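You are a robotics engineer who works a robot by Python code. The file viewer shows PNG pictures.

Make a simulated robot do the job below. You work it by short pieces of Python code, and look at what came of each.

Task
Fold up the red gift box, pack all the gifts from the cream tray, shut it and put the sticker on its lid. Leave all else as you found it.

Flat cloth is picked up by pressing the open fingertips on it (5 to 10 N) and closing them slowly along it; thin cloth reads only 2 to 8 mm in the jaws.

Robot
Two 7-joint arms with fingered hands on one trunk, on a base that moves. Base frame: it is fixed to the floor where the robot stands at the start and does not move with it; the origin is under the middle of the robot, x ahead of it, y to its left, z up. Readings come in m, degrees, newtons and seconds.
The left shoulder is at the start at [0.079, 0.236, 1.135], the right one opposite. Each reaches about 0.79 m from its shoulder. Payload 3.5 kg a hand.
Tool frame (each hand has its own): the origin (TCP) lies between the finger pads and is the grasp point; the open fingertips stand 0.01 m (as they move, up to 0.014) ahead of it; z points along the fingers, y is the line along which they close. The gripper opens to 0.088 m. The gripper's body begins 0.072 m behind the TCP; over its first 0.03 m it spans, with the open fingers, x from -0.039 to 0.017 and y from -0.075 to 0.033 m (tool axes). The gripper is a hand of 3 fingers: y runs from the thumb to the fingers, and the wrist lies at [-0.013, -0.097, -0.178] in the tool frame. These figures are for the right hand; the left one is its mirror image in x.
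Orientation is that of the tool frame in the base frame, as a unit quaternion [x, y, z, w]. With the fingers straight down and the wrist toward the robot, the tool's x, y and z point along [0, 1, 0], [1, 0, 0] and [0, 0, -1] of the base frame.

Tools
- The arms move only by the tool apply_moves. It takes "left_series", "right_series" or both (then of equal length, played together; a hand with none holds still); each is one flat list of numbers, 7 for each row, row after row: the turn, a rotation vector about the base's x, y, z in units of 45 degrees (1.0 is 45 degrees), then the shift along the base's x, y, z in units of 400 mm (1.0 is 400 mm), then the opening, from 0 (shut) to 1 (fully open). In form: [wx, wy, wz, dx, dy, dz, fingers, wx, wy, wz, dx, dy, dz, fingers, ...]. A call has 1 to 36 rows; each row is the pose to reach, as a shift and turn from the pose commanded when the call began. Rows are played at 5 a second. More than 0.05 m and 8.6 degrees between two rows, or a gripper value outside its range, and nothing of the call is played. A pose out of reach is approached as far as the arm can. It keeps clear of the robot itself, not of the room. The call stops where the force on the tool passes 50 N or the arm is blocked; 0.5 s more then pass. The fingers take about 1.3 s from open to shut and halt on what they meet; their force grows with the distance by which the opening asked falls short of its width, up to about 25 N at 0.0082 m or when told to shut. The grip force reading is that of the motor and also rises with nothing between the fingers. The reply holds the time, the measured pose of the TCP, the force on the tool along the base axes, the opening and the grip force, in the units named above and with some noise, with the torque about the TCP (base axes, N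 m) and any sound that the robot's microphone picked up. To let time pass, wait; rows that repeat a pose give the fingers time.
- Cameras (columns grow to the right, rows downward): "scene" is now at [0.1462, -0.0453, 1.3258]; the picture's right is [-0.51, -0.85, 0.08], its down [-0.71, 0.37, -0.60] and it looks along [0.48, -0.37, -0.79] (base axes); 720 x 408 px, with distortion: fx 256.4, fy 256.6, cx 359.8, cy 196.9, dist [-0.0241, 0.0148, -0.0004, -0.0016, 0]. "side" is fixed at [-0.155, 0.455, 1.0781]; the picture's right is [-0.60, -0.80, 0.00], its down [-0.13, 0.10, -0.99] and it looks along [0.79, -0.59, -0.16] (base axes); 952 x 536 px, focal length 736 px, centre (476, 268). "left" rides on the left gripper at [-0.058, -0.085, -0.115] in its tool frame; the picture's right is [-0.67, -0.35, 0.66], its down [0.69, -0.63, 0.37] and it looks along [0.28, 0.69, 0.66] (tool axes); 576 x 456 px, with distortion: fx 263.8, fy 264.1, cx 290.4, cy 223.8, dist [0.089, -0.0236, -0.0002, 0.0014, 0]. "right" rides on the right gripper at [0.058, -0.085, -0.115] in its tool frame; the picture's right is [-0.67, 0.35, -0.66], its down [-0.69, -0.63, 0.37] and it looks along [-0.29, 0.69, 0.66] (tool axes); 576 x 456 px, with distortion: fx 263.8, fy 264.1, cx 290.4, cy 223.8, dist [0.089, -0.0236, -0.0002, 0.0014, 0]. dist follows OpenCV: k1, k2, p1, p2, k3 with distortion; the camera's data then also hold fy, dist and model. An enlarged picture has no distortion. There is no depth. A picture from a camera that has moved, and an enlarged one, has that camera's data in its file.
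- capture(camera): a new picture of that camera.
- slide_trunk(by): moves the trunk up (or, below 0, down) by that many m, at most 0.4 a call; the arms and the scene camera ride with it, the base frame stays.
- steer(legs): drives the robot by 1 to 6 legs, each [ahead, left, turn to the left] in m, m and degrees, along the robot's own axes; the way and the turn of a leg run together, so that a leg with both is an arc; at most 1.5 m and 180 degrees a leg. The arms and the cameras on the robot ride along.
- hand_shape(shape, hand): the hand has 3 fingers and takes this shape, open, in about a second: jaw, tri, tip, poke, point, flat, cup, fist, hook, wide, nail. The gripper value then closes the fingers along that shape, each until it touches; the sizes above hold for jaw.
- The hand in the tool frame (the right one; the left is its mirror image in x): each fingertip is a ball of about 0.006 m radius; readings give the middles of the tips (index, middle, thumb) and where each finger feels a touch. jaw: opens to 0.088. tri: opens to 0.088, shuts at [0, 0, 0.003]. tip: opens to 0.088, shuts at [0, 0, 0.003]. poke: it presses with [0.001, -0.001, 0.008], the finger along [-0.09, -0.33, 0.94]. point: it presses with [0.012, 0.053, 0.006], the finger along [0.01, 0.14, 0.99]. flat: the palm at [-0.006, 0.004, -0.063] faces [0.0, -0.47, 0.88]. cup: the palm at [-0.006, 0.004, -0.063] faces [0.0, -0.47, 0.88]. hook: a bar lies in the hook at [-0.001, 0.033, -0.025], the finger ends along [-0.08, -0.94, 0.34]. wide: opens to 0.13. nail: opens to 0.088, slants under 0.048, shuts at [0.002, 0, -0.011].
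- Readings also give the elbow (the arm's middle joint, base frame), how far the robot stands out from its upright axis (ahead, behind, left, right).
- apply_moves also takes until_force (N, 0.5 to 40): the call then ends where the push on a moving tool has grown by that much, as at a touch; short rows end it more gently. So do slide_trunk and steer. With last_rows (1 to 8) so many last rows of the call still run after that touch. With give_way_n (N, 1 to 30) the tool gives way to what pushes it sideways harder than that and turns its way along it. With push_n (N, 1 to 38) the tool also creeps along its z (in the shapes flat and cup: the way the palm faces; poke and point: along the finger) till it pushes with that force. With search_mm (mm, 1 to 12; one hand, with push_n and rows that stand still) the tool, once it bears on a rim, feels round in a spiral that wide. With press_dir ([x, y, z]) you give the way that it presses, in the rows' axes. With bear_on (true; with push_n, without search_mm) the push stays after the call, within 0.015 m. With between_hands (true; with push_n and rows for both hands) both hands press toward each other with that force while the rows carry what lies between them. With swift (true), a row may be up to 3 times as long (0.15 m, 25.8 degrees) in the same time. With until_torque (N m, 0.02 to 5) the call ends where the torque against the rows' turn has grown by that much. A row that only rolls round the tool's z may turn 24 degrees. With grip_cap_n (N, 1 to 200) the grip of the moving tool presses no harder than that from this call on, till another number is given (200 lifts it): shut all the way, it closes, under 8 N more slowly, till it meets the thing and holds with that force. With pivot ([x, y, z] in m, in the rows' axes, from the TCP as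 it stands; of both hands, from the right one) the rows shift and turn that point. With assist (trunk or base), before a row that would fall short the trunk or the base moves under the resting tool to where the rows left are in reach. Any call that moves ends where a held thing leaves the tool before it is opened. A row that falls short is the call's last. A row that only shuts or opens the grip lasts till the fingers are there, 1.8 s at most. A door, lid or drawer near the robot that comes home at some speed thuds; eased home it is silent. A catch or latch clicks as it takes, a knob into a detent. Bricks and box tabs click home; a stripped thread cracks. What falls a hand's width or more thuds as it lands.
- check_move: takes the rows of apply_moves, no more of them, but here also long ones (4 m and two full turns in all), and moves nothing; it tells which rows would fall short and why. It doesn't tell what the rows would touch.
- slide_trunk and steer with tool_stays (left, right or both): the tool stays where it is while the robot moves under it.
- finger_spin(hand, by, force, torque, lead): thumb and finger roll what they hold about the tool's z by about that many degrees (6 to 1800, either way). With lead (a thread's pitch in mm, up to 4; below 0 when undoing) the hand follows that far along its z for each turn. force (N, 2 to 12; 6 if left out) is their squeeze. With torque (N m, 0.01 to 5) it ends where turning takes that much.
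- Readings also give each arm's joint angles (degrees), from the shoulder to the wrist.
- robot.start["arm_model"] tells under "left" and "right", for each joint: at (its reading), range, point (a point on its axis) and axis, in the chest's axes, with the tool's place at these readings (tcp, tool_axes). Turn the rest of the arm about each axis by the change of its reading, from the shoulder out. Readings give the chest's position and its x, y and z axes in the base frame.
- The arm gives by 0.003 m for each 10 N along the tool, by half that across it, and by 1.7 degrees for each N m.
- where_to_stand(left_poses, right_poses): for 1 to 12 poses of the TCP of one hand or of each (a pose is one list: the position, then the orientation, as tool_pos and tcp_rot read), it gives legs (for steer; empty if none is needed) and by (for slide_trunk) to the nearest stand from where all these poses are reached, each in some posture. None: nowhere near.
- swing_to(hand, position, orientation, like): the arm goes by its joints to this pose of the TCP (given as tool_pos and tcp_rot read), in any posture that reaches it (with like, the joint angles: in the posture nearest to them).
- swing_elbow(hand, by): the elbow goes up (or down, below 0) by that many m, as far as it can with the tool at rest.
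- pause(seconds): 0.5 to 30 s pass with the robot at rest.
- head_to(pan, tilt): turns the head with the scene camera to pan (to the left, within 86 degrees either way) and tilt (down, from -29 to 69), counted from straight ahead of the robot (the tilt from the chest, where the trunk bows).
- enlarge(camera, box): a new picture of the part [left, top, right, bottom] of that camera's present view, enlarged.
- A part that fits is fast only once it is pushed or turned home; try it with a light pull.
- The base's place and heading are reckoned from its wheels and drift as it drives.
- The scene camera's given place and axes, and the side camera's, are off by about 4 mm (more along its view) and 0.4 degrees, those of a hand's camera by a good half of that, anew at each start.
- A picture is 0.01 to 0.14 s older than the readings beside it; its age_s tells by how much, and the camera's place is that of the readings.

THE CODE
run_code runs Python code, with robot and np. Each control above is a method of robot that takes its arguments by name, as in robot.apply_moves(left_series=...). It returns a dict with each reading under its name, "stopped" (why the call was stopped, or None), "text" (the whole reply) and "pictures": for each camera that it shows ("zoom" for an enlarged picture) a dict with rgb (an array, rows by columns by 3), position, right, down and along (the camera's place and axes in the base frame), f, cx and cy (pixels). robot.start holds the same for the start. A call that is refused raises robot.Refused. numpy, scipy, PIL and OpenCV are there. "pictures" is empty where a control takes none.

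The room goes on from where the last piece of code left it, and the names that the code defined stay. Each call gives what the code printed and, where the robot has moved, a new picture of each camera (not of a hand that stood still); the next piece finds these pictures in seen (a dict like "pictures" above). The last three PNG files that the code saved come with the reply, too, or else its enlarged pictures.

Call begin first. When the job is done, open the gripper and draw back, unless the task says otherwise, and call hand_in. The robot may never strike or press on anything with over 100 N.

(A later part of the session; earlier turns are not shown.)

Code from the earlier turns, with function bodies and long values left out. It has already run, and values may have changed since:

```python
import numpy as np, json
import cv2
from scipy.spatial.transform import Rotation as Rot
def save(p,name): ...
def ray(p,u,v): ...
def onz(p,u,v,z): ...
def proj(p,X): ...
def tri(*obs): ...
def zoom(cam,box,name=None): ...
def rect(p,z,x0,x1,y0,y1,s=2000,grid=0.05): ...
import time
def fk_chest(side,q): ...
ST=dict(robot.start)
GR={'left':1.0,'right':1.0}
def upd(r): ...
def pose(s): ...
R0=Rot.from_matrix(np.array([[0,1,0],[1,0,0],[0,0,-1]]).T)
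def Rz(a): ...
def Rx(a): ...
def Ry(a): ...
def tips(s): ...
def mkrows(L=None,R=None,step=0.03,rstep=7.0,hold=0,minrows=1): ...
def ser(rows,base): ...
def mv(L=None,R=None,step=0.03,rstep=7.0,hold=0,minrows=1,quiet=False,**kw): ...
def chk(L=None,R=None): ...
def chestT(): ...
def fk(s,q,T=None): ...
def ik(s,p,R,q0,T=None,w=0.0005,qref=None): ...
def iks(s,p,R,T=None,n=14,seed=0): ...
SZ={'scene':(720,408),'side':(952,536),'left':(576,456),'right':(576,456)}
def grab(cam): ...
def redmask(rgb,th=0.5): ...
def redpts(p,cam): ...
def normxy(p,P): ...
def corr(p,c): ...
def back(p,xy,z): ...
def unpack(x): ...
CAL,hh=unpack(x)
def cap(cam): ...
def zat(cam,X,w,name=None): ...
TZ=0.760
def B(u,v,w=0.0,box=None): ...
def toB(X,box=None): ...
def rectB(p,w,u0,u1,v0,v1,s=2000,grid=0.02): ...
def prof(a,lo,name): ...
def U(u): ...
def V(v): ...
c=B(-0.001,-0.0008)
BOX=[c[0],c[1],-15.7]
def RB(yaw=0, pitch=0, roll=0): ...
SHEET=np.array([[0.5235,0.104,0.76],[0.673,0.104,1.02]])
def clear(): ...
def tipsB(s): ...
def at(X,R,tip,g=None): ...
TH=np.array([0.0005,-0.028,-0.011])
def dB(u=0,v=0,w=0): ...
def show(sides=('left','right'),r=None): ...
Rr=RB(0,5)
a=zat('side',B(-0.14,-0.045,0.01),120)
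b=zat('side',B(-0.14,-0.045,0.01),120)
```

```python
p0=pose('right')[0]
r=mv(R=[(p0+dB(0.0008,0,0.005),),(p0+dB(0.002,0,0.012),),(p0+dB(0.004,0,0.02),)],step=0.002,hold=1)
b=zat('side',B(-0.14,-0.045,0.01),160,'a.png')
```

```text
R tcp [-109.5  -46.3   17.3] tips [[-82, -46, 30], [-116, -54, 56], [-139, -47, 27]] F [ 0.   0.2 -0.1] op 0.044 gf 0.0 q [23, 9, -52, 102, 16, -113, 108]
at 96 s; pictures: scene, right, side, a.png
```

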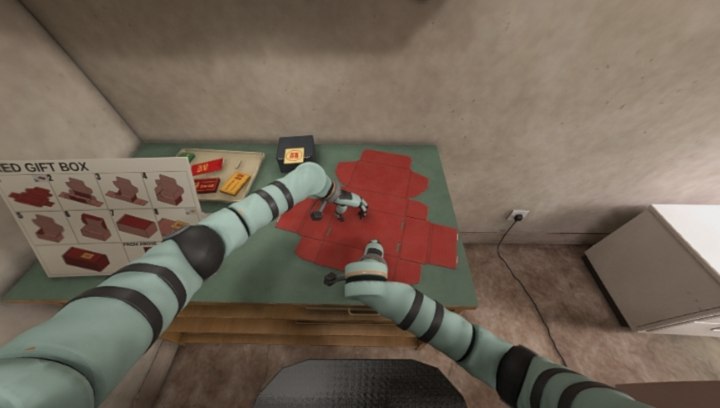

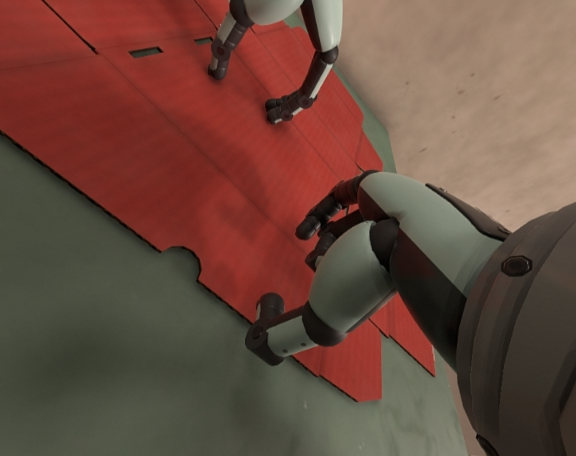

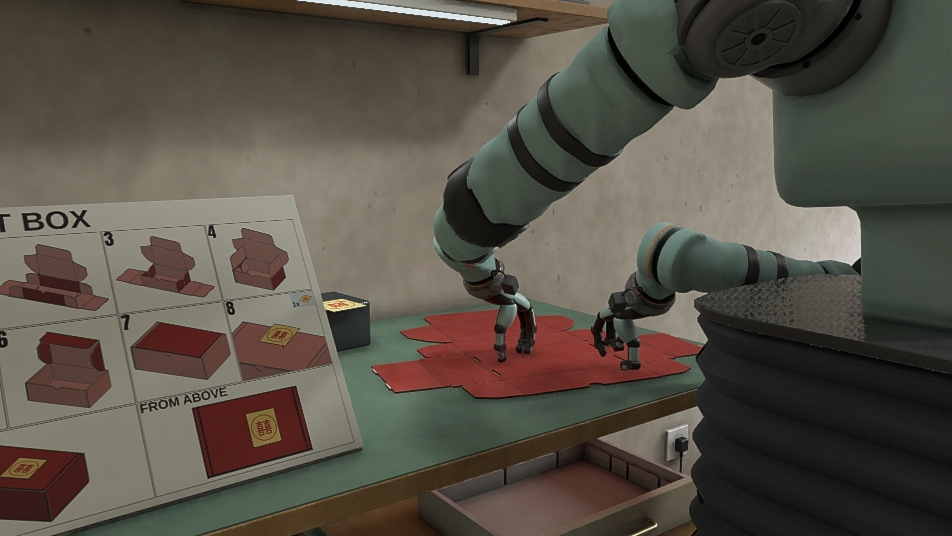

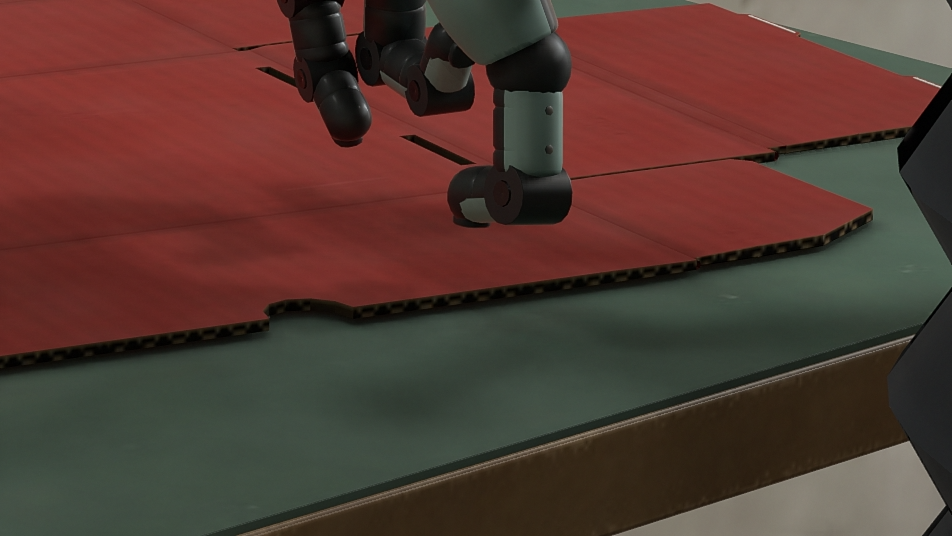

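```python
r=mv(R=[at(B(-0.156,-0.045,0.025),Rr,TH),at(B(-0.156,-0.045,0.010),Rr,TH)],hold=1,quiet=True)
r=mv(R=at(B(-0.156,-0.045,0.002),Rr,TH),step=0.001,until_force=1.5)
r=mv(R=(pose('right')[0]+dB(0.014),),step=0.0015,push_n=1.5,hold=1)
a=zat('side',B(-0.14,-0.045,0.01),140)
p0=pose('right')[0]
r=mv(R=[(p0+dB(0.002,0,0.005),),(p0+dB(0.005,0,0.012),)],step=0.002,hold=1)
b=zat('side',B(-0.14,-0.045,0.01),140)
save(np.vstack([a['rgb'][100:450],b['rgb'][100:450]]),'a.png')
```

```text
STOPPED: stopped in row 7 (right hand): the force on the tool changed by as much as was asked; the commanded pose now l
  > right_touch: [-, -, [-0.0032, -0.0256, -0.0037]]
R tcp [-126.   -44.    -1.7] tips [[-99, -43, 11], [-133, -52, 37], [-155, -44, 8]] F [-0.6  0.2  0.5] op 0.044 gf 0.1 q [22, 10, -56, 101, 13, -110, 111] 
  > right_touch: [-, -, [-0.0006, -0.0249, -0.0061]]
R tcp [-113.1  -45.2   -2.6] tips [[-86, -44, 10], [-120, -53, 36], [-142, -45, 6]] F [-1.3 -0.4  2.9] op 0.0438 gf 0.1 q [23, 10, -54, 99, 14, -109, 110] 
R tcp [-109.4  -44.6    8.6] tips [[-82, -44, 22], [-116, -52, 48], [-138, -45, 18]] F [-0.6 -0.5  0.6] op 0.0434 gf 0.1 q [23, 10, -53, 101, 15, -110, 109]
at 103 s; pictures: scene, right, side, a.png
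```

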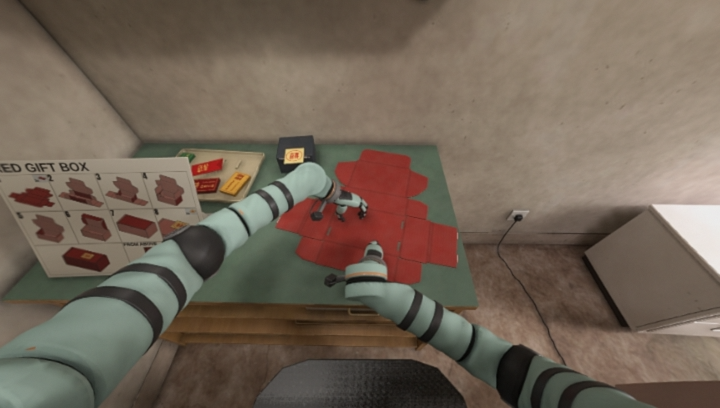

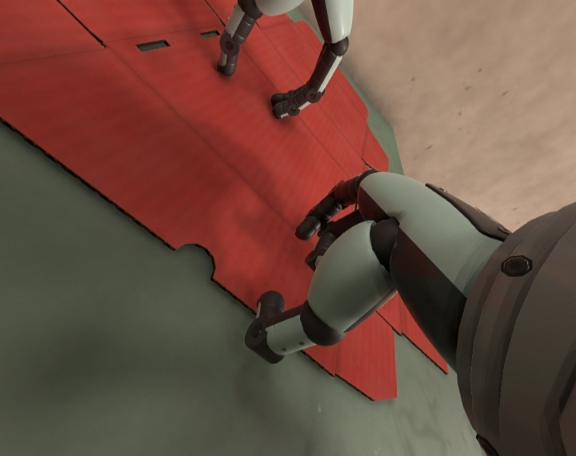

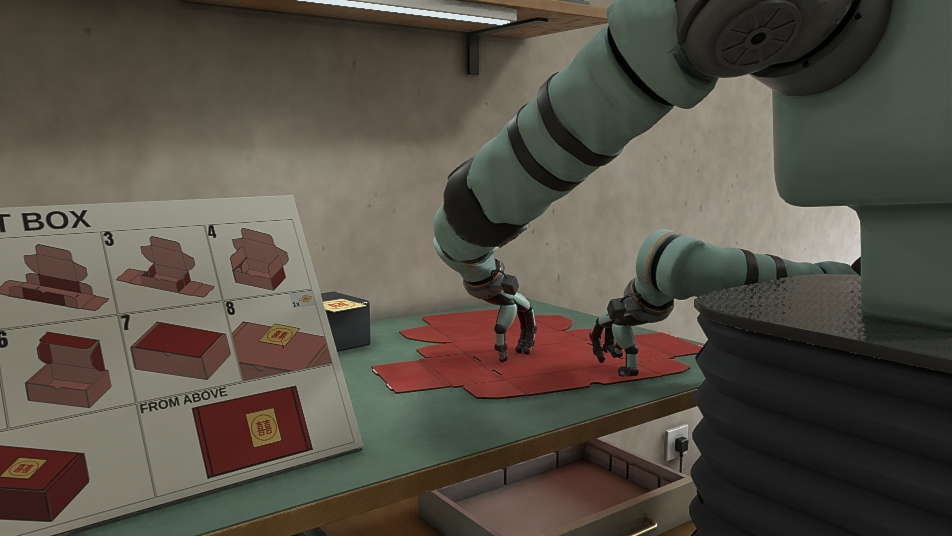

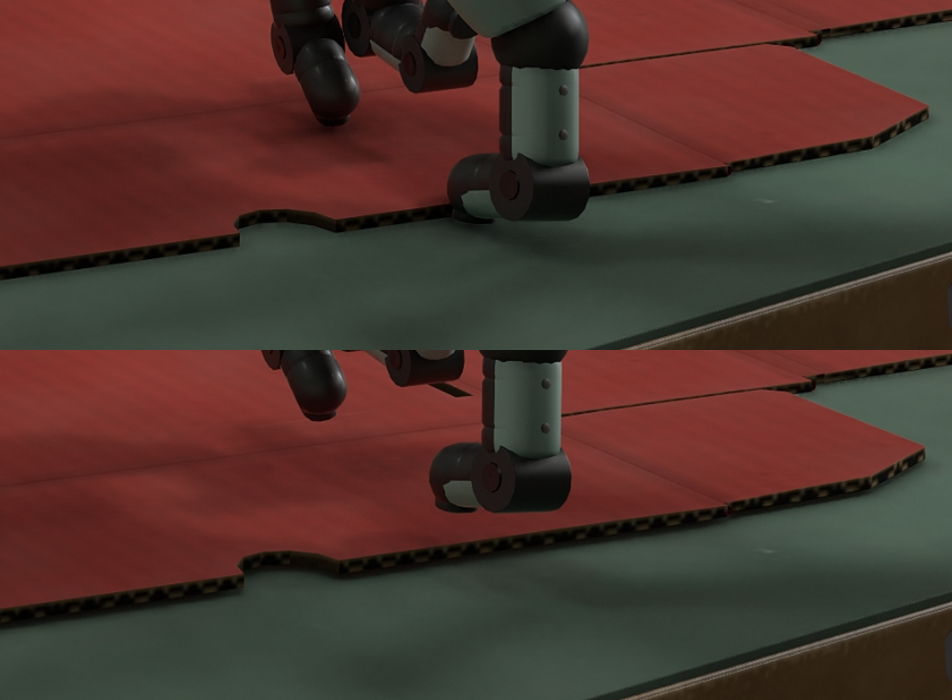

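```python
r=mv(R=(B(-0.12,-0.16,0.10),RB(0)),quiet=True)
# articulated model, flat coordinates in mm (u,v); hinge = (point, axis); positive angle folds inward (up)
def sym(P,s): return [(a,b*s) for a,b in P]
PAN={'base':(None,None,None,[(-69,-108.4),(69,-108.4),(69,108.4),(-69,108.4)]),
 'F':('base',(-69,0),(0,1),[(-69,-105),(-69,105),(-142,105),(-142,10),(-135,7),(-132,0),(-135,-7),(-142,-10),(-142,-105)]),
 'K':('base',(69,0),(0,-1),[(69,-105),(69,105),(141.4,105),(141.4,-105)]),
 'lid':('K',(141.4,0),(0,-1),[(141.4,-97),(141.4,97),(276,97),(276,-97)]),
 'T':('lid',(276,0),(0,-1),[(276,-92.5),(276,92.5),(322,92.5),(335,87),(341,74),(341,-74),(335,-87),(322,-92.5)])}
for n,s in (('L',1),('R',-1)):
    PAN['F'+n]=('F',(0,105*s),(s,0),sym([(-72,105),(-72,165),(-76,170),(-124,170),(-137,145),(-140,105)],s))
    PAN['K'+n]=('K',(0,105*s),(s,0),sym([(72,105),(72,165),(76,170),(124,170),(137,145),(139.5,105)],s))
    PAN['W'+n]=('lid',(0,97*s),(s,0),sym([(144,97),(147,112),(156,127),(175,145),(201,161),(247,161),(269,97)],s))
    PAN['S'+n]=('base',(0,108.4*s),(s,0),sym([(-70.5,108.4),(70.5,108.4),(70.5,181),(-70.5,181)],s))
    PAN['M'+n]=('S'+n,(0,181*s),(s,0),sym([(-66,181),(66,181),(66,188.2),(-66,188.2)],s))
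    PAN['I'+n]=('M'+n,(0,188.2*s),(s,0),sym([(-66,188.2),(66,188.2),(63.5,259),(48,259),(47,262),(25,262),(24,259),(-24,259),(-25,262),(-47,262),(-48,259),(-63.5,259)],s))
ANG={k:0.0 for k in PAN if k!='base'}
def frames(ang):
    Fm={'base':(np.eye(3),np.zeros(3))}
    for k,(par,pt,ax,_) in PAN.items():
        if par is None: continue
        Rp,tp=Fm[par]; Rk=Rot.from_rotvec(np.array([ax[0],ax[1],0.])*np.radians(ang[k])).as_matrix(); p=np.array([pt[0],pt[1],1.5])/1000
        Fm[k]=(Rp@Rk, Rp@(p-Rk@p)+tp)
    return Fm
def PP(k,u,v,w=1.5,box=None,**a):
    # world point of panel k at flat coordinates (mm); w=3 inner face, w=0 outer face
    R_,t=frames({**ANG,**a})[k]; return B(*(R_@(np.array([u,v,w])/1000)+t),box=box)
def polys(ang=None,box=None,w=1.5):
    Fm=frames(ang or ANG); b=box or BOX; Rb=Rz(b[2]).as_matrix(); o=np.array([b[0],b[1],TZ]); out={}
    for k in PAN:
        P=np.array([(a,c,w) for a,c in PAN[k][3]])/1000; out[k]=(P@Fm[k][0].T+Fm[k][1])@Rb.T+o
    return out
def over(p,ang=None,box=None,only=None):
    im=p['rgb'].copy()
    for k,P in polys(ang,box).items():
        if only and k not in only: continue
        Q=np.vstack([np.linspace(P[i],P[(i+1)%len(P)],6) for i in range(len(P))])
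        if np.min((Q-p['position'])@p['along'])<0.02: continue
        cv2.polylines(im,[np.round(proj(p,Q)*8).astype(np.int32)],True,(0,255,255),1,cv2.LINE_AA,3)
    return im
def sil(p,ang,box,sc=1.0):
    H,W=p['rgb'].shape[:2]; m=np.zeros((int(H*sc),int(W*sc)),np.uint8)
    for k,P in polys(ang,box).items():
        if p.get('dist') is not None: P=np.vstack([np.linspace(P[i],P[(i+1)%len(P)],4,endpoint=False) for i in range(len(P))])
        if np.min((P-p['position'])@p['along'])<0.02: continue
        cv2.fillPoly(m,[np.round(np.clip(proj(p,P)*sc,-5000,5000)*16).astype(np.int32)],255,cv2.LINE_AA,4)
    return m
from scipy.optimize import minimize
def fit(pics,keys,base=True,wn=0.35,apply=True,scale=1.0):
    Ms=[]
    for p in pics:
        m=redmask(p['rgb'],0.49).astype(np.uint8); m=cv2.morphologyEx(m,cv2.MORPH_CLOSE,np.ones((5,5),np.uint8))
        a=p['rgb'].astype(int); m[(a[...,1]-a[...,2]>25)]=0
        Ms.append(np.where(m>0,-1.0,wn).astype(np.float32))
    def un(x):
        a=dict(ANG); b=list(BOX)
        for k,v in zip(keys,x): a[k]=ANG[k]+v*5*scale
        if base: b=[BOX[0]+x[-3]*0.005*scale,BOX[1]+x[-2]*0.005*scale,BOX[2]+x[-1]*2*scale]
        return a,b
    def f(x):
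        a,b=un(x); return sum(float(cv2.sumElems(sil(p,a,b)*M)[0]) for p,M in zip(pics,Ms))/255e3
    n=len(keys)+3*base; x=np.zeros(n); fx=f(x)
    for stp in (2,1,0.5,0.25,0.1):
        for it in range(25):
            imp=False
            for i in range(n):
                for sg in (1,-1):
                    y=x.copy(); y[i]+=sg*stp; fy=f(y)
                    while fy<fx-1e-3: x,fx,imp=y.copy(),fy,True; y[i]+=sg*stp; fy=f(y)
            if not imp: break
    a,b=un(x); print('box',np.round(b,4),{k:round(a[k],1) for k in keys})
    if apply: ANG.update(a); BOX[:]=b
    return a,b
def look(ws=260,wd=380,c=None):
    c=B(0.03,0,0.04) if c is None else c
    return zat('scene',c,ws),zat('side',c,wd)
def sv(a,b,ov=True,name='a.png'):
    A=over(a) if ov else a['rgb']; Bb=over(b) if ov else b['rgb']
    save(np.vstack([cv2.resize(A,(952,540),interpolation=cv2.INTER_CUBIC),Bb]),name)
t0=time.time(); a,b=look(); fit([a,b],['F']); print(time.time()-t0); sv(a,b)
```

```text
box [  0.6518  -0.2892 -14.2   ] {'F': np.float64(1.8)}
5.77339768409729
at 105 s; pictures: scene, right, side, a.png
```

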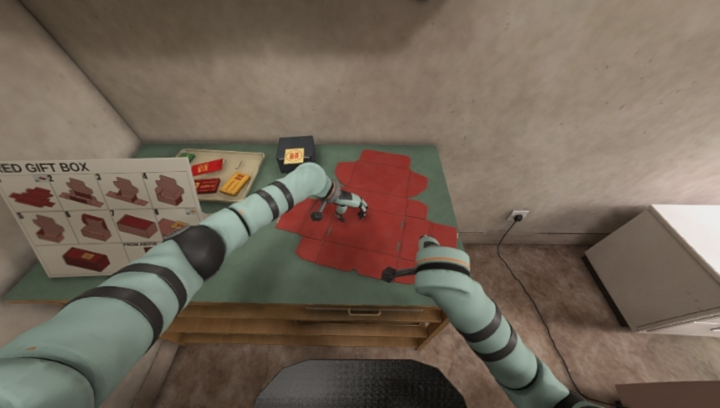

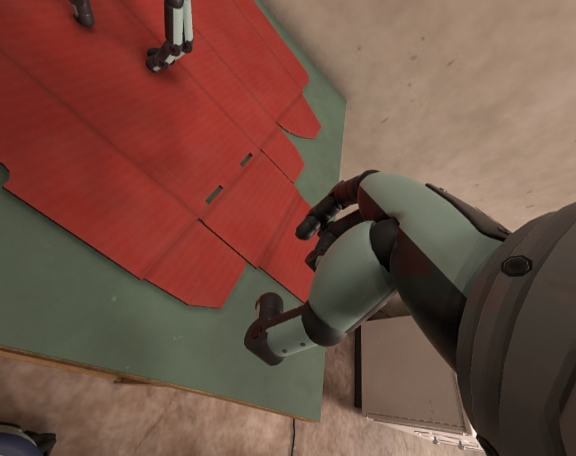

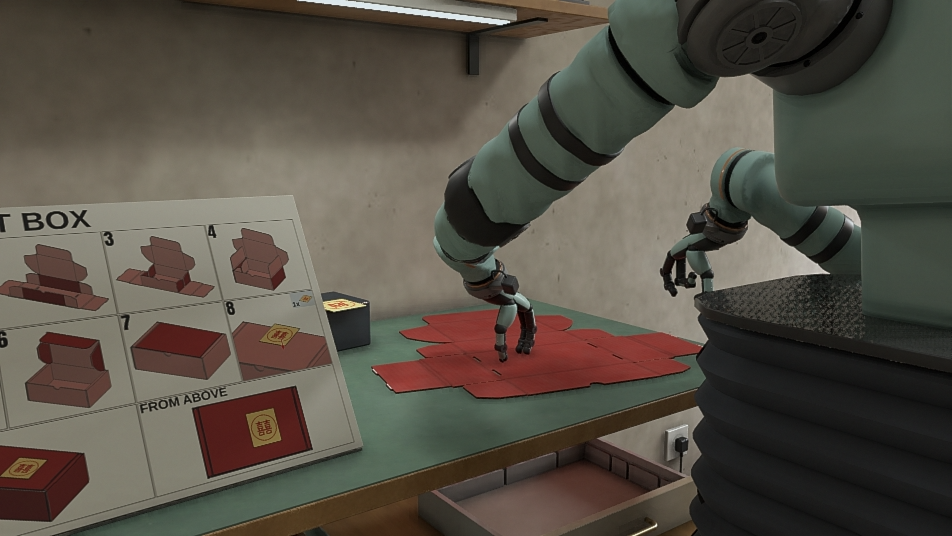

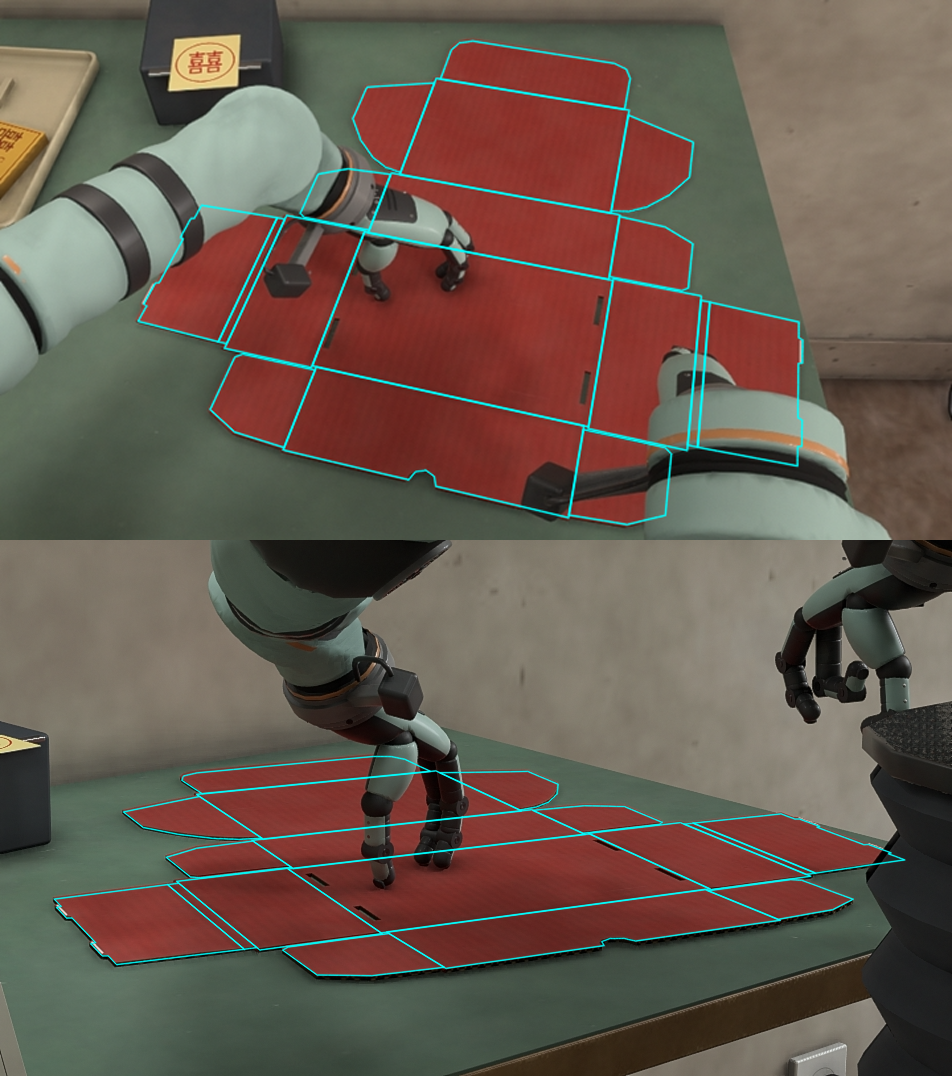

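```python
sc=corr(seen['scene'],CAL['scene'])
print([onz(sc,*uv,TZ).round(3) for uv in [(478,307),(250,302),(438,145)]])
def drag(s,newbox,push=10,step=0.008):
    p,R=pose(s); loc=toB(p); pn=B(*loc,box=newbox); Rn=Rz(newbox[2]-BOX[2])*R
    r=mv(**{s[0].upper():(pn,Rn)},step=step,rstep=1.5,push_n=push,hold=1,quiet=True)
    BOX[:]=newbox; show([s],r)
r=mv(R=([0.60,-0.60,0.88],R0),quiet=True)
drag('left',[0.61,-0.30,0.0])
r=mv(L=(pose('left')[0]+[0,0,0.05],),quiet=True)
r=upd(robot.steer(legs=[[-0.09,-0.03,0]])); print(ST['robot x, y, heading'])
a,b=look(280,420); fit([a,b],['F']); sv(a,b)
```

```text
[array([ 0.426, -0.553,  0.76 ]), array([ 0.44 , -0.004,  0.76 ]), array([ 1.029, -0.575,  0.76 ])]
  > left_touch: [[-0.0071, 0.0299, 0.0105], [0.0062, 0.026, 0.0099], [-0.0005, -0.0293, 0.0087]]
L tcp [15.8 46.6 11.9] tips [[25, 20, 9], [38, 26, 9], [4, 71, 10]] F [ 5.   0.6 10.8] op 0.0427 gf 0.6 q [50, 28, -58, 77, 74, -53, 2] clr 0.156
[0.0339, -0.3039, -0.4]
box [  0.6512  -0.289  -14.5   ] {'F': np.float64(1.8)}
at 112 s; pictures: scene, right, left, side, a.png
```

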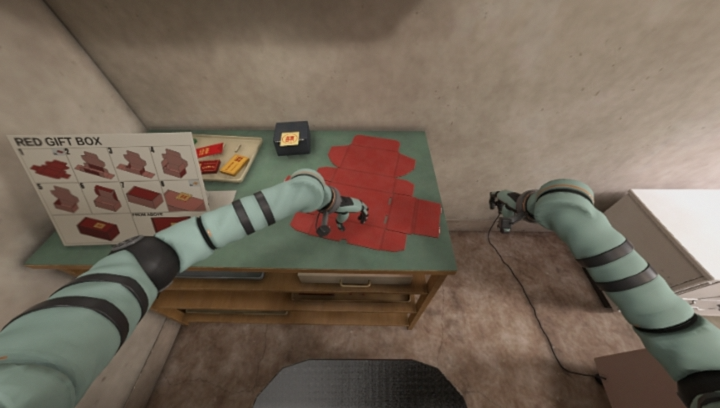

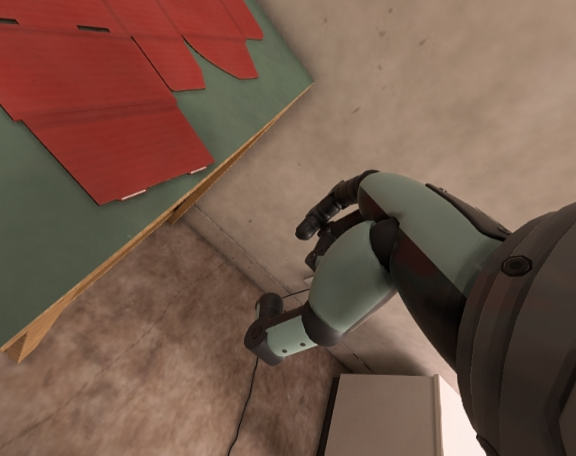

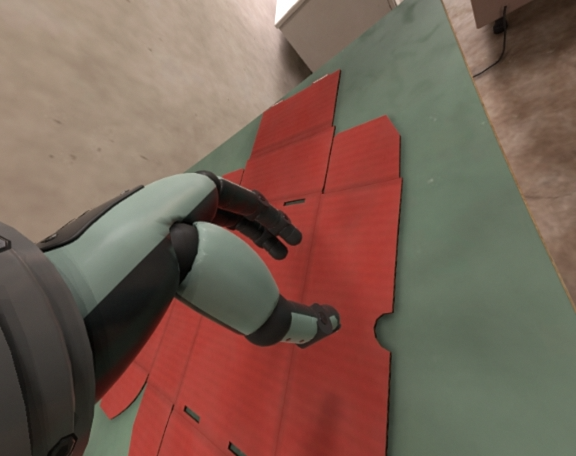

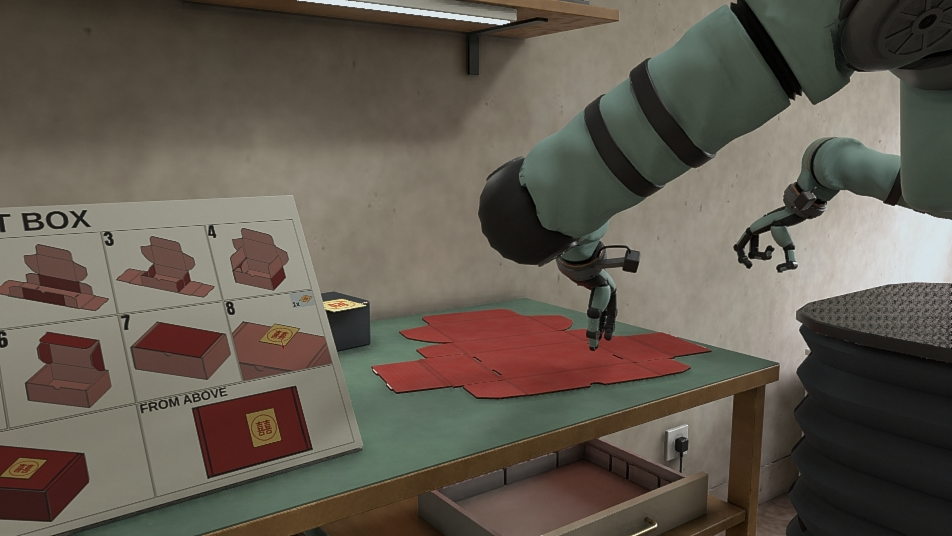

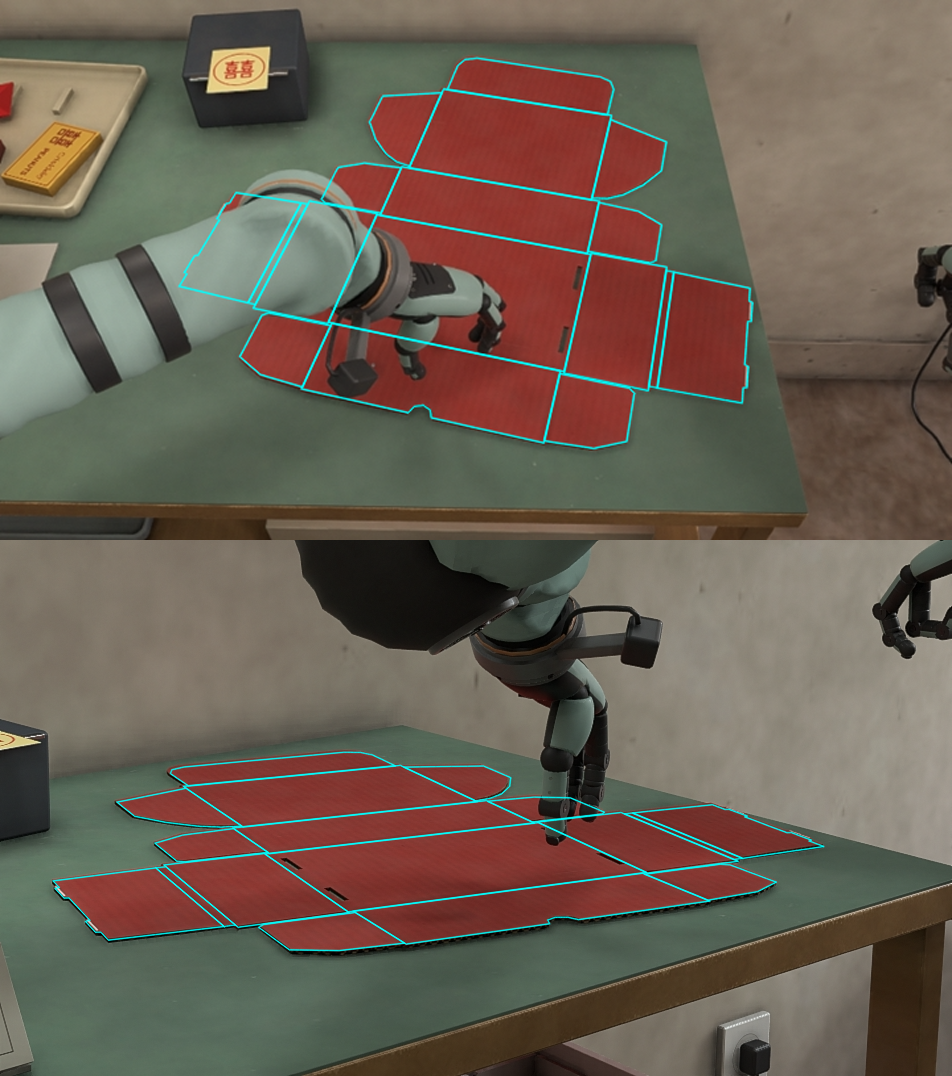

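```python
r=mv(L=([0.53,-0.14,0.86],R0),quiet=True)
r=upd(robot.steer(legs=[[0.10,0.0,0]])); print(ST['robot x, y, heading'])
for s in ('left','right'):
    r=upd(robot.hand_shape(shape='poke',hand=s)); GR[s]=1.0; print(ST[s+'_fingertips'],ST[s+'_opening'])
a,b=look(280,420); fit([a],[])
PK={'right':np.array(ST['right_fingertips'][0]),'left':np.array(ST['left_fingertips'][0])}
Rl=Rz(-10)*Ry(-15)*R0; Rr=Rz(0)*Ry(-15)*R0
chk(L=at(B(0.082,0.19,0.007),Rl,PK['left']),R=at(B(0.082,-0.19,0.007),Rr,PK['right']))
r=mv(L=at(B(0.084,0.19,0.04),Rl,PK['left']),R=at(B(0.084,-0.19,0.04),Rr,PK['right']),hold=1)
b=zat('side',B(0.08,0.19,0.07),200,'a.png')
```

```text
[0.1362, -0.2994, -0.2]
[[-0.0008, 0.0062, 0.0044], [0.0082, -0.0032, -0.0341], [-0.0086, 0.002, -0.0329]] 0.0002
[[0.0015, 0.0054, 0.0042], [-0.0083, -0.0021, -0.0349], [0.0092, 0.0013, -0.032]] 0.0
box [  0.65    -0.2897 -14.3   ] {}
every row is in reach
left fingertips at the last pose, as now bent (base frame): [[0.778, -0.125, 0.768], [0.767, -0.113, 0.808], [0.766, -0.126, 0.802]]
right fingertips at the last pose, as now bent (base frame): [[0.681, -0.494, 0.767], [0.665, -0.504, 0.803], [0.668, -0.487, 0.801]]
L tcp [ 86.8 193.8  43.1] tips [[87, 192, 40], [73, 200, 81], [76, 188, 74]] F [-0.7  0.1 -0.2] op 0.0002 gf 0.1 q [47, 34, -49, 70, 31, -43, 57] clr 0.107
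R tcp [  78.  -192.1   42.8] tips [[79, -190, 41], [67, -202, 80], [66, -190, 74]] F [-0.3 -0.3  0.1] op 0.0 gf 0.1 q [22, 26, -26, 98, 17, -66, 58]
at 123 s; pictures: scene, right, left, side, a.png
```

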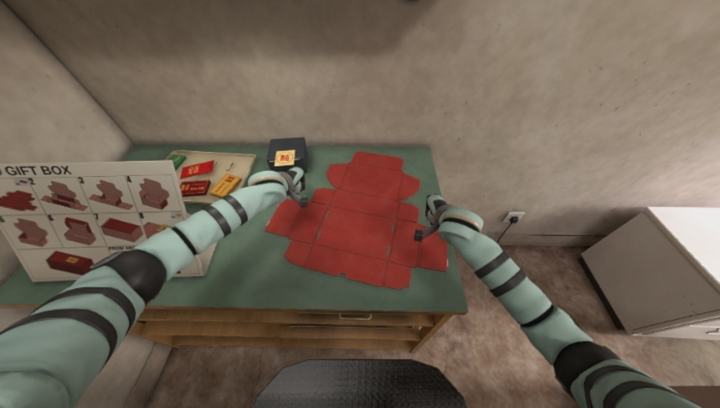

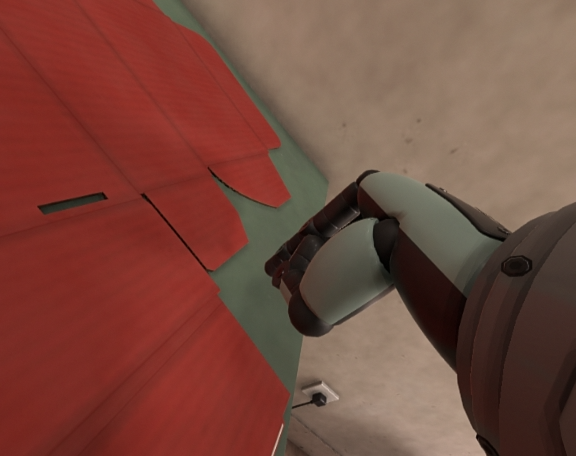

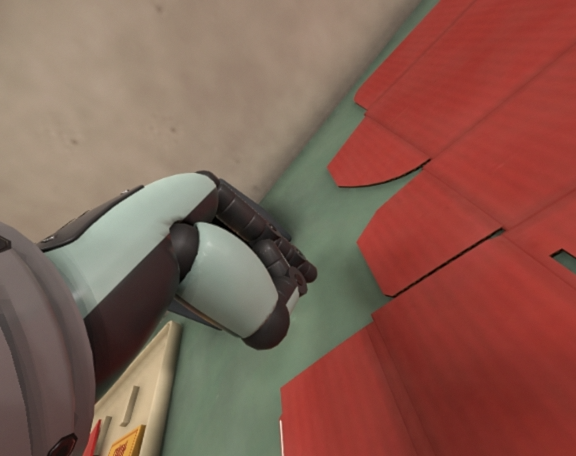

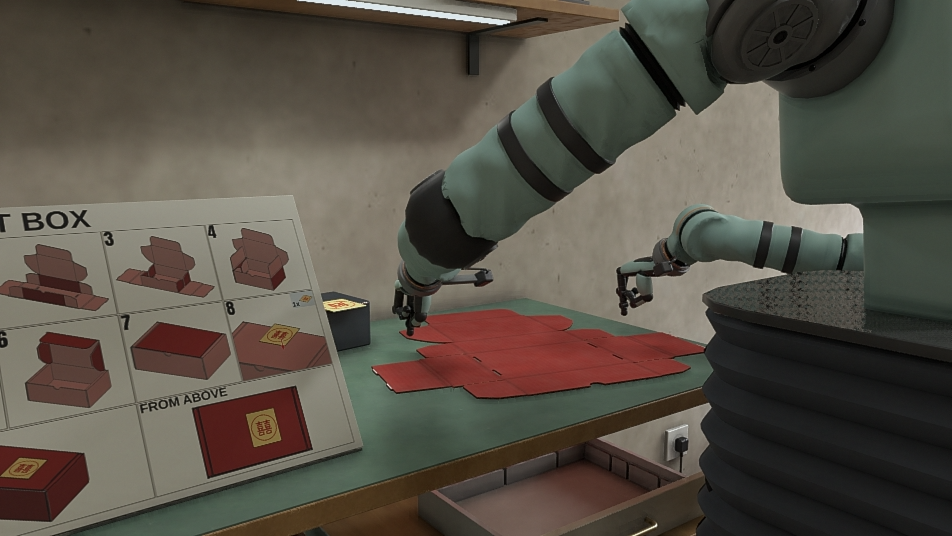

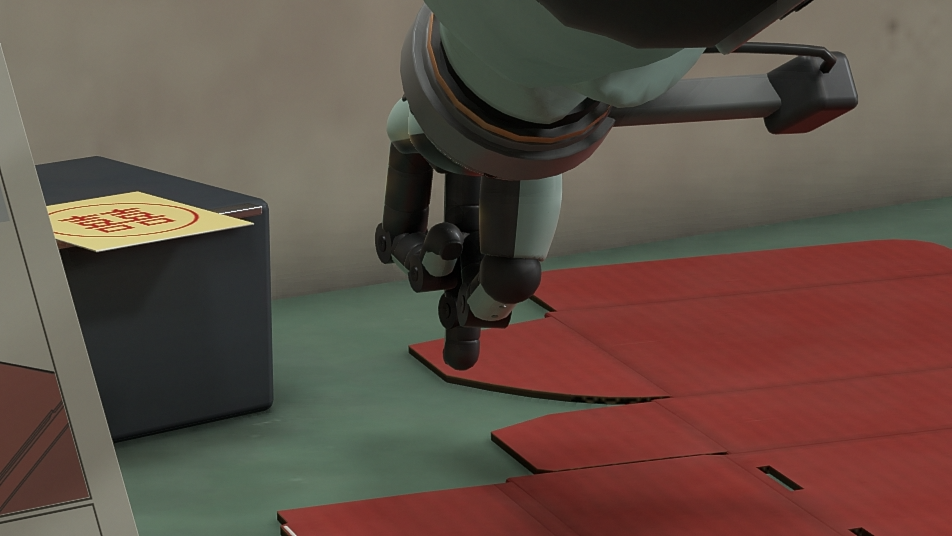

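```python
def go(L=None,R=None,quiet=False,**kw):
    r=mv(L=L,R=R,quiet=True,hold=kw.pop('hold',1),**kw)
    if not r.get('stopped'):
        l=lambda w:None if w is None else (w[-1] if isinstance(w,list) else w)
        err=max(np.linalg.norm(pose(s)[0]-l(w)[0]) for s,w in (('left',L),('right',R)) if w is not None and l(w)[0] is not None)
        if 0.0012<err<0.015: r=mv(L=l(L),R=l(R),quiet=True,hold=1)
        if not quiet: show([s for s,w in (('left',L),('right',R)) if w is not None],r)
    return r
r=go(L=at(B(0.081,0.19,0.013),Rl,PK['left']),R=at(B(0.081,-0.19,0.013),Rr,PK['right']),quiet=True)
r=mv(L=at(B(0.081,0.19,0.002),Rl,PK['left']),step=0.001,until_force=1.5)
r=mv(R=at(B(0.081,-0.19,0.002),Rr,PK['right']),step=0.001,until_force=1.5)
hl=toB(tips('left')[0])[2]+0.0006; hr=toB(tips('right')[0])[2]+0.0006
wl=[];wr=[]
tgt=np.array([0.55,-0.325,-1.3])
for f in np.linspace(0,1,9):
    bx=list(np.array(BOX)*(1-f)+tgt*f)
    wl.append(at(B(0.0715,0.188,hl,box=bx),Rl,PK['left'])); wr.append(at(B(0.0715,-0.188,hr,box=bx),Rr,PK['right']))
r=mv(L=wl,R=wr,step=0.006,hold=1)
BOX[:]=list(tgt)
r=mv(L=[(pose('left')[0]+[0.006,0,0.004],),(pose('left')[0]+[0.006,0.03,0.07],)],R=[(pose('right')[0]+[0.006,0,0.004],),(pose('right')[0]+[0.006,-0.03,0.07],)],quiet=True)
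a,b=look(300,460); fit([a,b],['F']); sv(a,b)
```

```text
STOPPED: stopped in row 12 (left hand): the force on the tool changed by as much as was asked; the commanded pose now l
L tcp [ 77.9 190.1   8.4] tips [[80, 188, 5], [64, 197, 46], [67, 185, 40]] F [-0.  -0.3 -0.2] op 0.0002 gf 0.1 q [46, 32, -51, 65, 26, -37, 58] clr 0.106
STOPPED: stopped in row 11 (right hand): the force on the tool changed by as much as was asked; the commanded pose now 
R tcp [  76.1 -191.6    8.8] tips [[75, -189, 6], [65, -202, 46], [64, -189, 40]] F [-0.1 -0.4  0.5] op 0.0 gf 0.0 q [20, 24, -27, 92, 12, -59, 58] 
  > left_touch: [[-0.0017, -0.0006, 0.0069], -, -]
  > right_touch: [[0.0015, -0.0049, 0.0035], -, -]
L tcp [-60.  143.   10.3] tips [[-58, 141, 8], [-74, 149, 48], [-71, 138, 42]] F [0.3 0.5 1.2] op 0.0002 gf 0.1 q [22, 38, -44, 102, 13, -57, 71] clr 0.168
R tcp [  15.9 -230.5    7.8] tips [[16, -228, 6], [5, -241, 45], [4, -228, 40]] F [-0.1 -0.8 -0.2] op 0.0 gf 0.2 q [8, 29, -26, 106, 11, -60, 58] 
box [ 0.55  -0.315 -3.3  ] {'F': np.float64(2.2)}
at 137 s; pictures: scene, right, left, side, a.png
```

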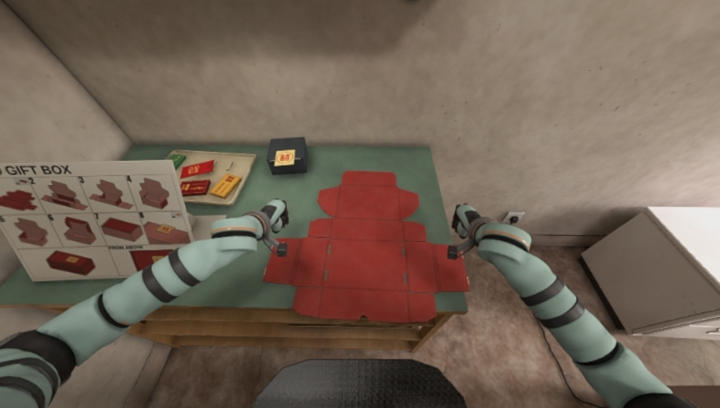

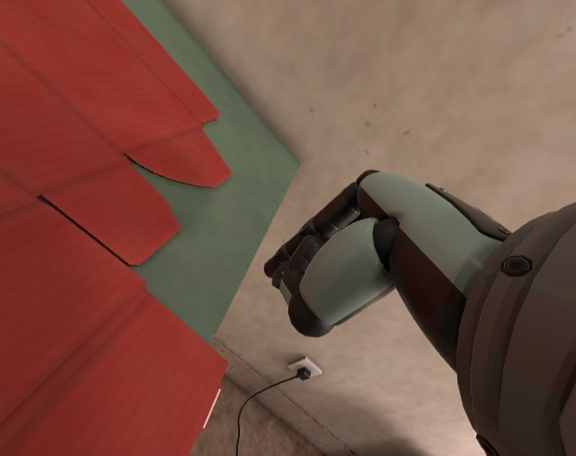

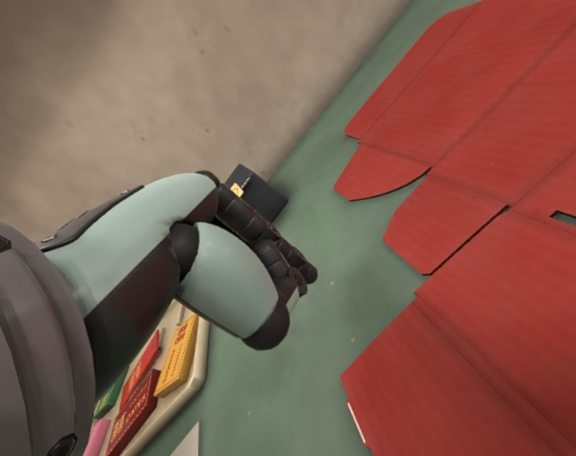

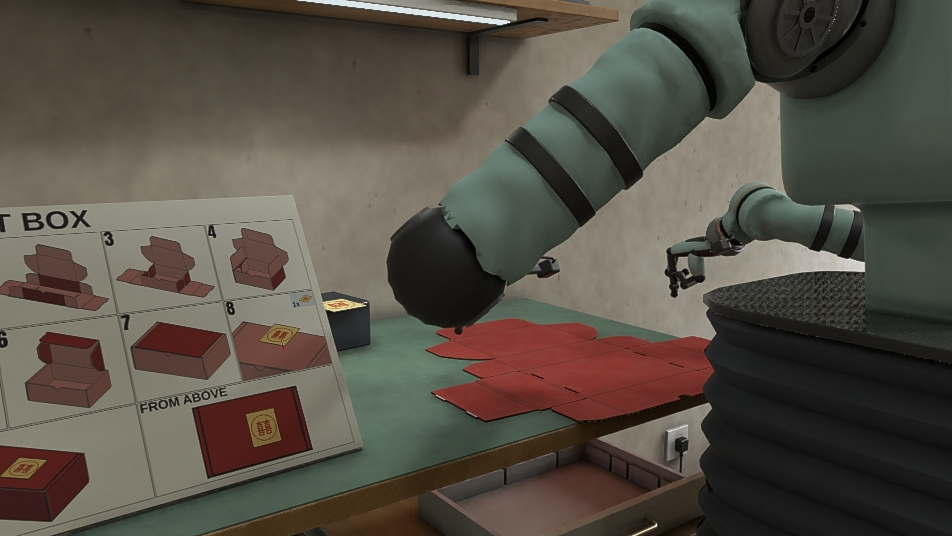

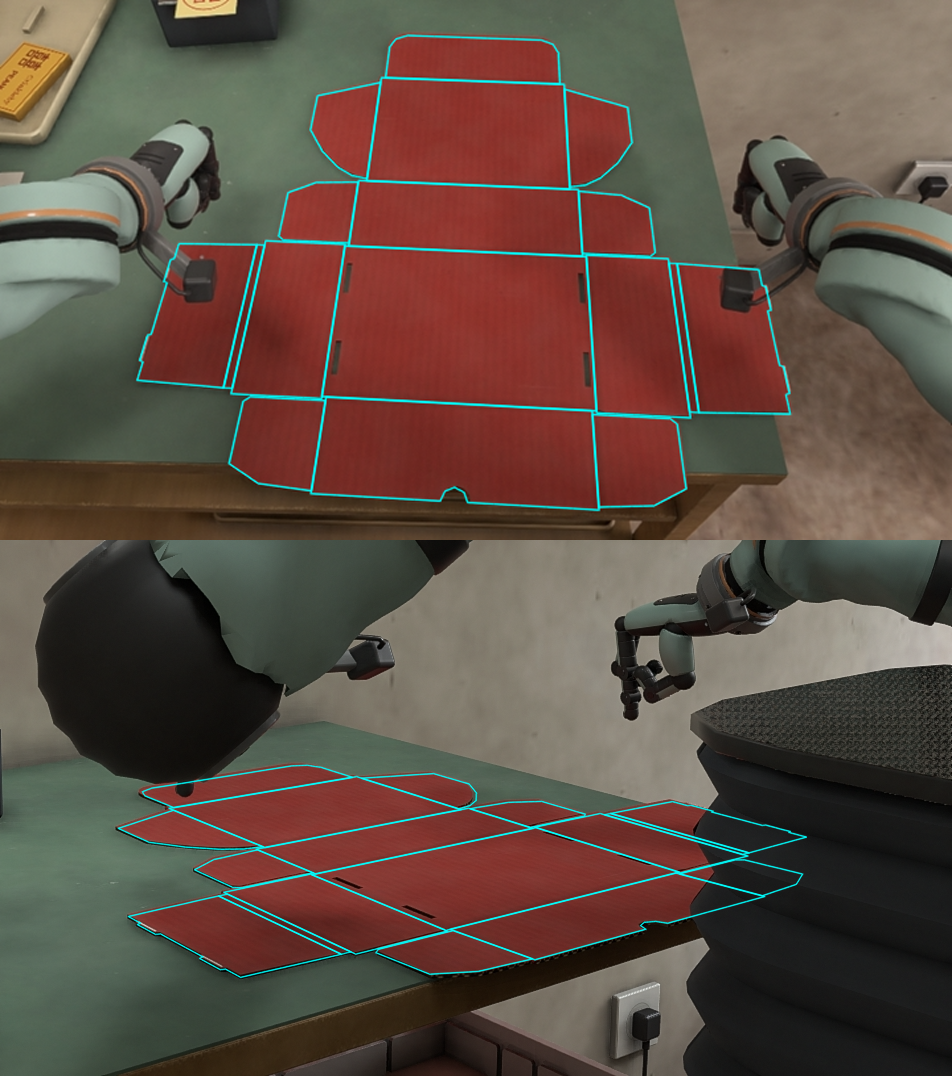

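```python
SIDE=[Rot.identity(),np.zeros(3)]
def corr2(p,cam):
    q=corr(p,CAL[cam])
    if cam=='side':
        q['position']=SIDE[0].apply(q['position'])+SIDE[1]
        for k in('right','down','along'): q[k]=SIDE[0].apply(q[k])
    return q
def cap(cam): return corr2(robot.capture(camera=cam)['pictures'][cam],cam)
def zat(cam,X,w,name=None):
    p=cap(cam)
    c=proj(p,np.array(X,float))[0]; W,H=SZ[cam]; h=w*H/W
    x0=float(np.clip(c[0]-w/2,0,W-w)); y0=float(np.clip(c[1]-h/2,0,H-h))
    return corr2(zoom(cam,[x0,y0,x0+w,y0+h],name),cam)
def recal(a,b):
    fit([a],[],scale=0.5); _,b2=fit([b],[],apply=False,scale=0.5)
    Rr_=Rz(BOX[2]-b2[2]); t=np.array([BOX[0],BOX[1],0])-Rr_.apply([b2[0],b2[1],0])
    SIDE[0]=Rr_*SIDE[0]; SIDE[1]=Rr_.apply(SIDE[1])+t
def shape(s,sh):
    upd(robot.hand_shape(shape=sh,hand=s)); GR[s]=1.0
r=mv(L=(pose('left')[0]+[0,0,0.03],),R=(pose('right')[0]+[0,0,0.03],),quiet=True)
shape('left','jaw'); shape('right','nail')
r=upd(robot.steer(legs=[[-0.10,-0.01,0]])); print(ST['robot x, y, heading'])
a,b=look(300,460); recal(a,b)
def hold(s,X,R,g=0.5,n=10,up=0.05,pre=None):
    K=s[0].upper(); X=np.array(X)
    r=go(**{K:(pre or [])+[(X+[0,0,up],R,g),(X+[0,0,0.019],R,g)]},quiet=True)
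    r=mv(**{K:(X+[0,0,0.004],R,g)},step=0.002,until_force=3,quiet=True) if False else r
    r=mv(**{K:(None,)},minrows=7,push_n=n,bear_on=True)
    return r
hold('left',B(0.0,0.05),RB(-60))
Rr=RB(0,5)
r=go(R=[at(B(-0.165,-0.06,0.07),Rr,TH,0.5),at(B(-0.160,-0.045,-0.011),Rr,TH,0.5)])
r=go(R=at(B(-0.134,-0.045,-0.009),Rr,TH,0.5),step=0.005)
b=zat('side',B(-0.12,-0.045,0.02),200,'a.png')
```

```text
[0.0337, -0.3097, -0.3]
box [ 0.5494 -0.316  -3.2   ] {}
box [ 0.5516 -0.316  -3.1   ] {}
  > left_touch: [[-0.0086, 0.0287, 0.0101], [0.0069, 0.0266, 0.0104], [-0.0035, -0.0317, 0.0102]]
L tcp [-0.7 49.7 11.8] tips [[9, 23, 9], [21, 31, 8], [-15, 75, 10]] F [ 1.2 -1.1 10. ] op 0.0437 gf 0.0 q [55, 33, -65, 75, 83, -47, -5] clr 0.220
STOPPED: stopped in row 2 (right hand): the force on the tool passed its limit at 51 N (the readings are from after the
  > right_touch: [[0.0027, 0.0238, -0.0028], -, -]
  > stops so far: 1, the hardest at 51 N
R tcp [-128.7  -45.8   -1.7] tips [[-105, -47, 10], [-137, -53, 38], [-159, -46, 6]] F [-3.2 -4.  20.7] op 0.0389 gf 0.0 q [14, 13, -50, 107, 4, -93, 88] 
STOPPED: stopped in row 2 (right hand): the force on the tool passed its limit at 51 N (the readings are from after the
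  > right_touch: [[0.0027, 0.0238, -0.0028], -, -]
  > stops so far: 1, the hardest at 51 N
R tcp [-128.7  -45.8   -1.7] tips [[-105, -47, 10], [-137, -53, 38], [-159, -46, 6]] F [-3.2 -4.  20.7] op 0.0389 gf 0.0 q [14, 13, -50, 107, 4, -93, 88] 
STOPPED: stopped in row 2 (right hand): the force on the tool passed its limit at 53 N (the readings are from after the
  > right_touch: [[0.0017, 0.0312, -0.0028], -, [0.0011, -0.0229, -0.0102]]
  > stops so far: 2, the hardest at 53 N
R tcp [-101.4  -40.3   -4.6] tips [[-70, -42, 9], [-109, -48, 35], [-132, -40, 2]] F [-5.7  2.  19.6] op 0.0472 gf 0.1 q [18, 13, -49, 102, 7, -90, 87] 
STOPPED: stopped in row 2 (right hand): the force on the tool passed its limit at 53 N (the readings are from after the
  > right_touch: [[0.0017, 0.0312, -0.0028], -, [0.0011, -0.0229, -0.0102]]
  > stops so far: 2, the hardest at 53 N
R tcp [-101.4  -40.3   -4.6] tips [[-70, -42, 9], [-109, -48, 35], [-132, -40, 2]] F [-5.7  2.  19.6] op 0.0472 gf 0.1 q [18, 13, -49, 102, 7, -90, 87]
at 154 s; hardest force stop 53 N; pictures: scene, right, left, side, a.png
```

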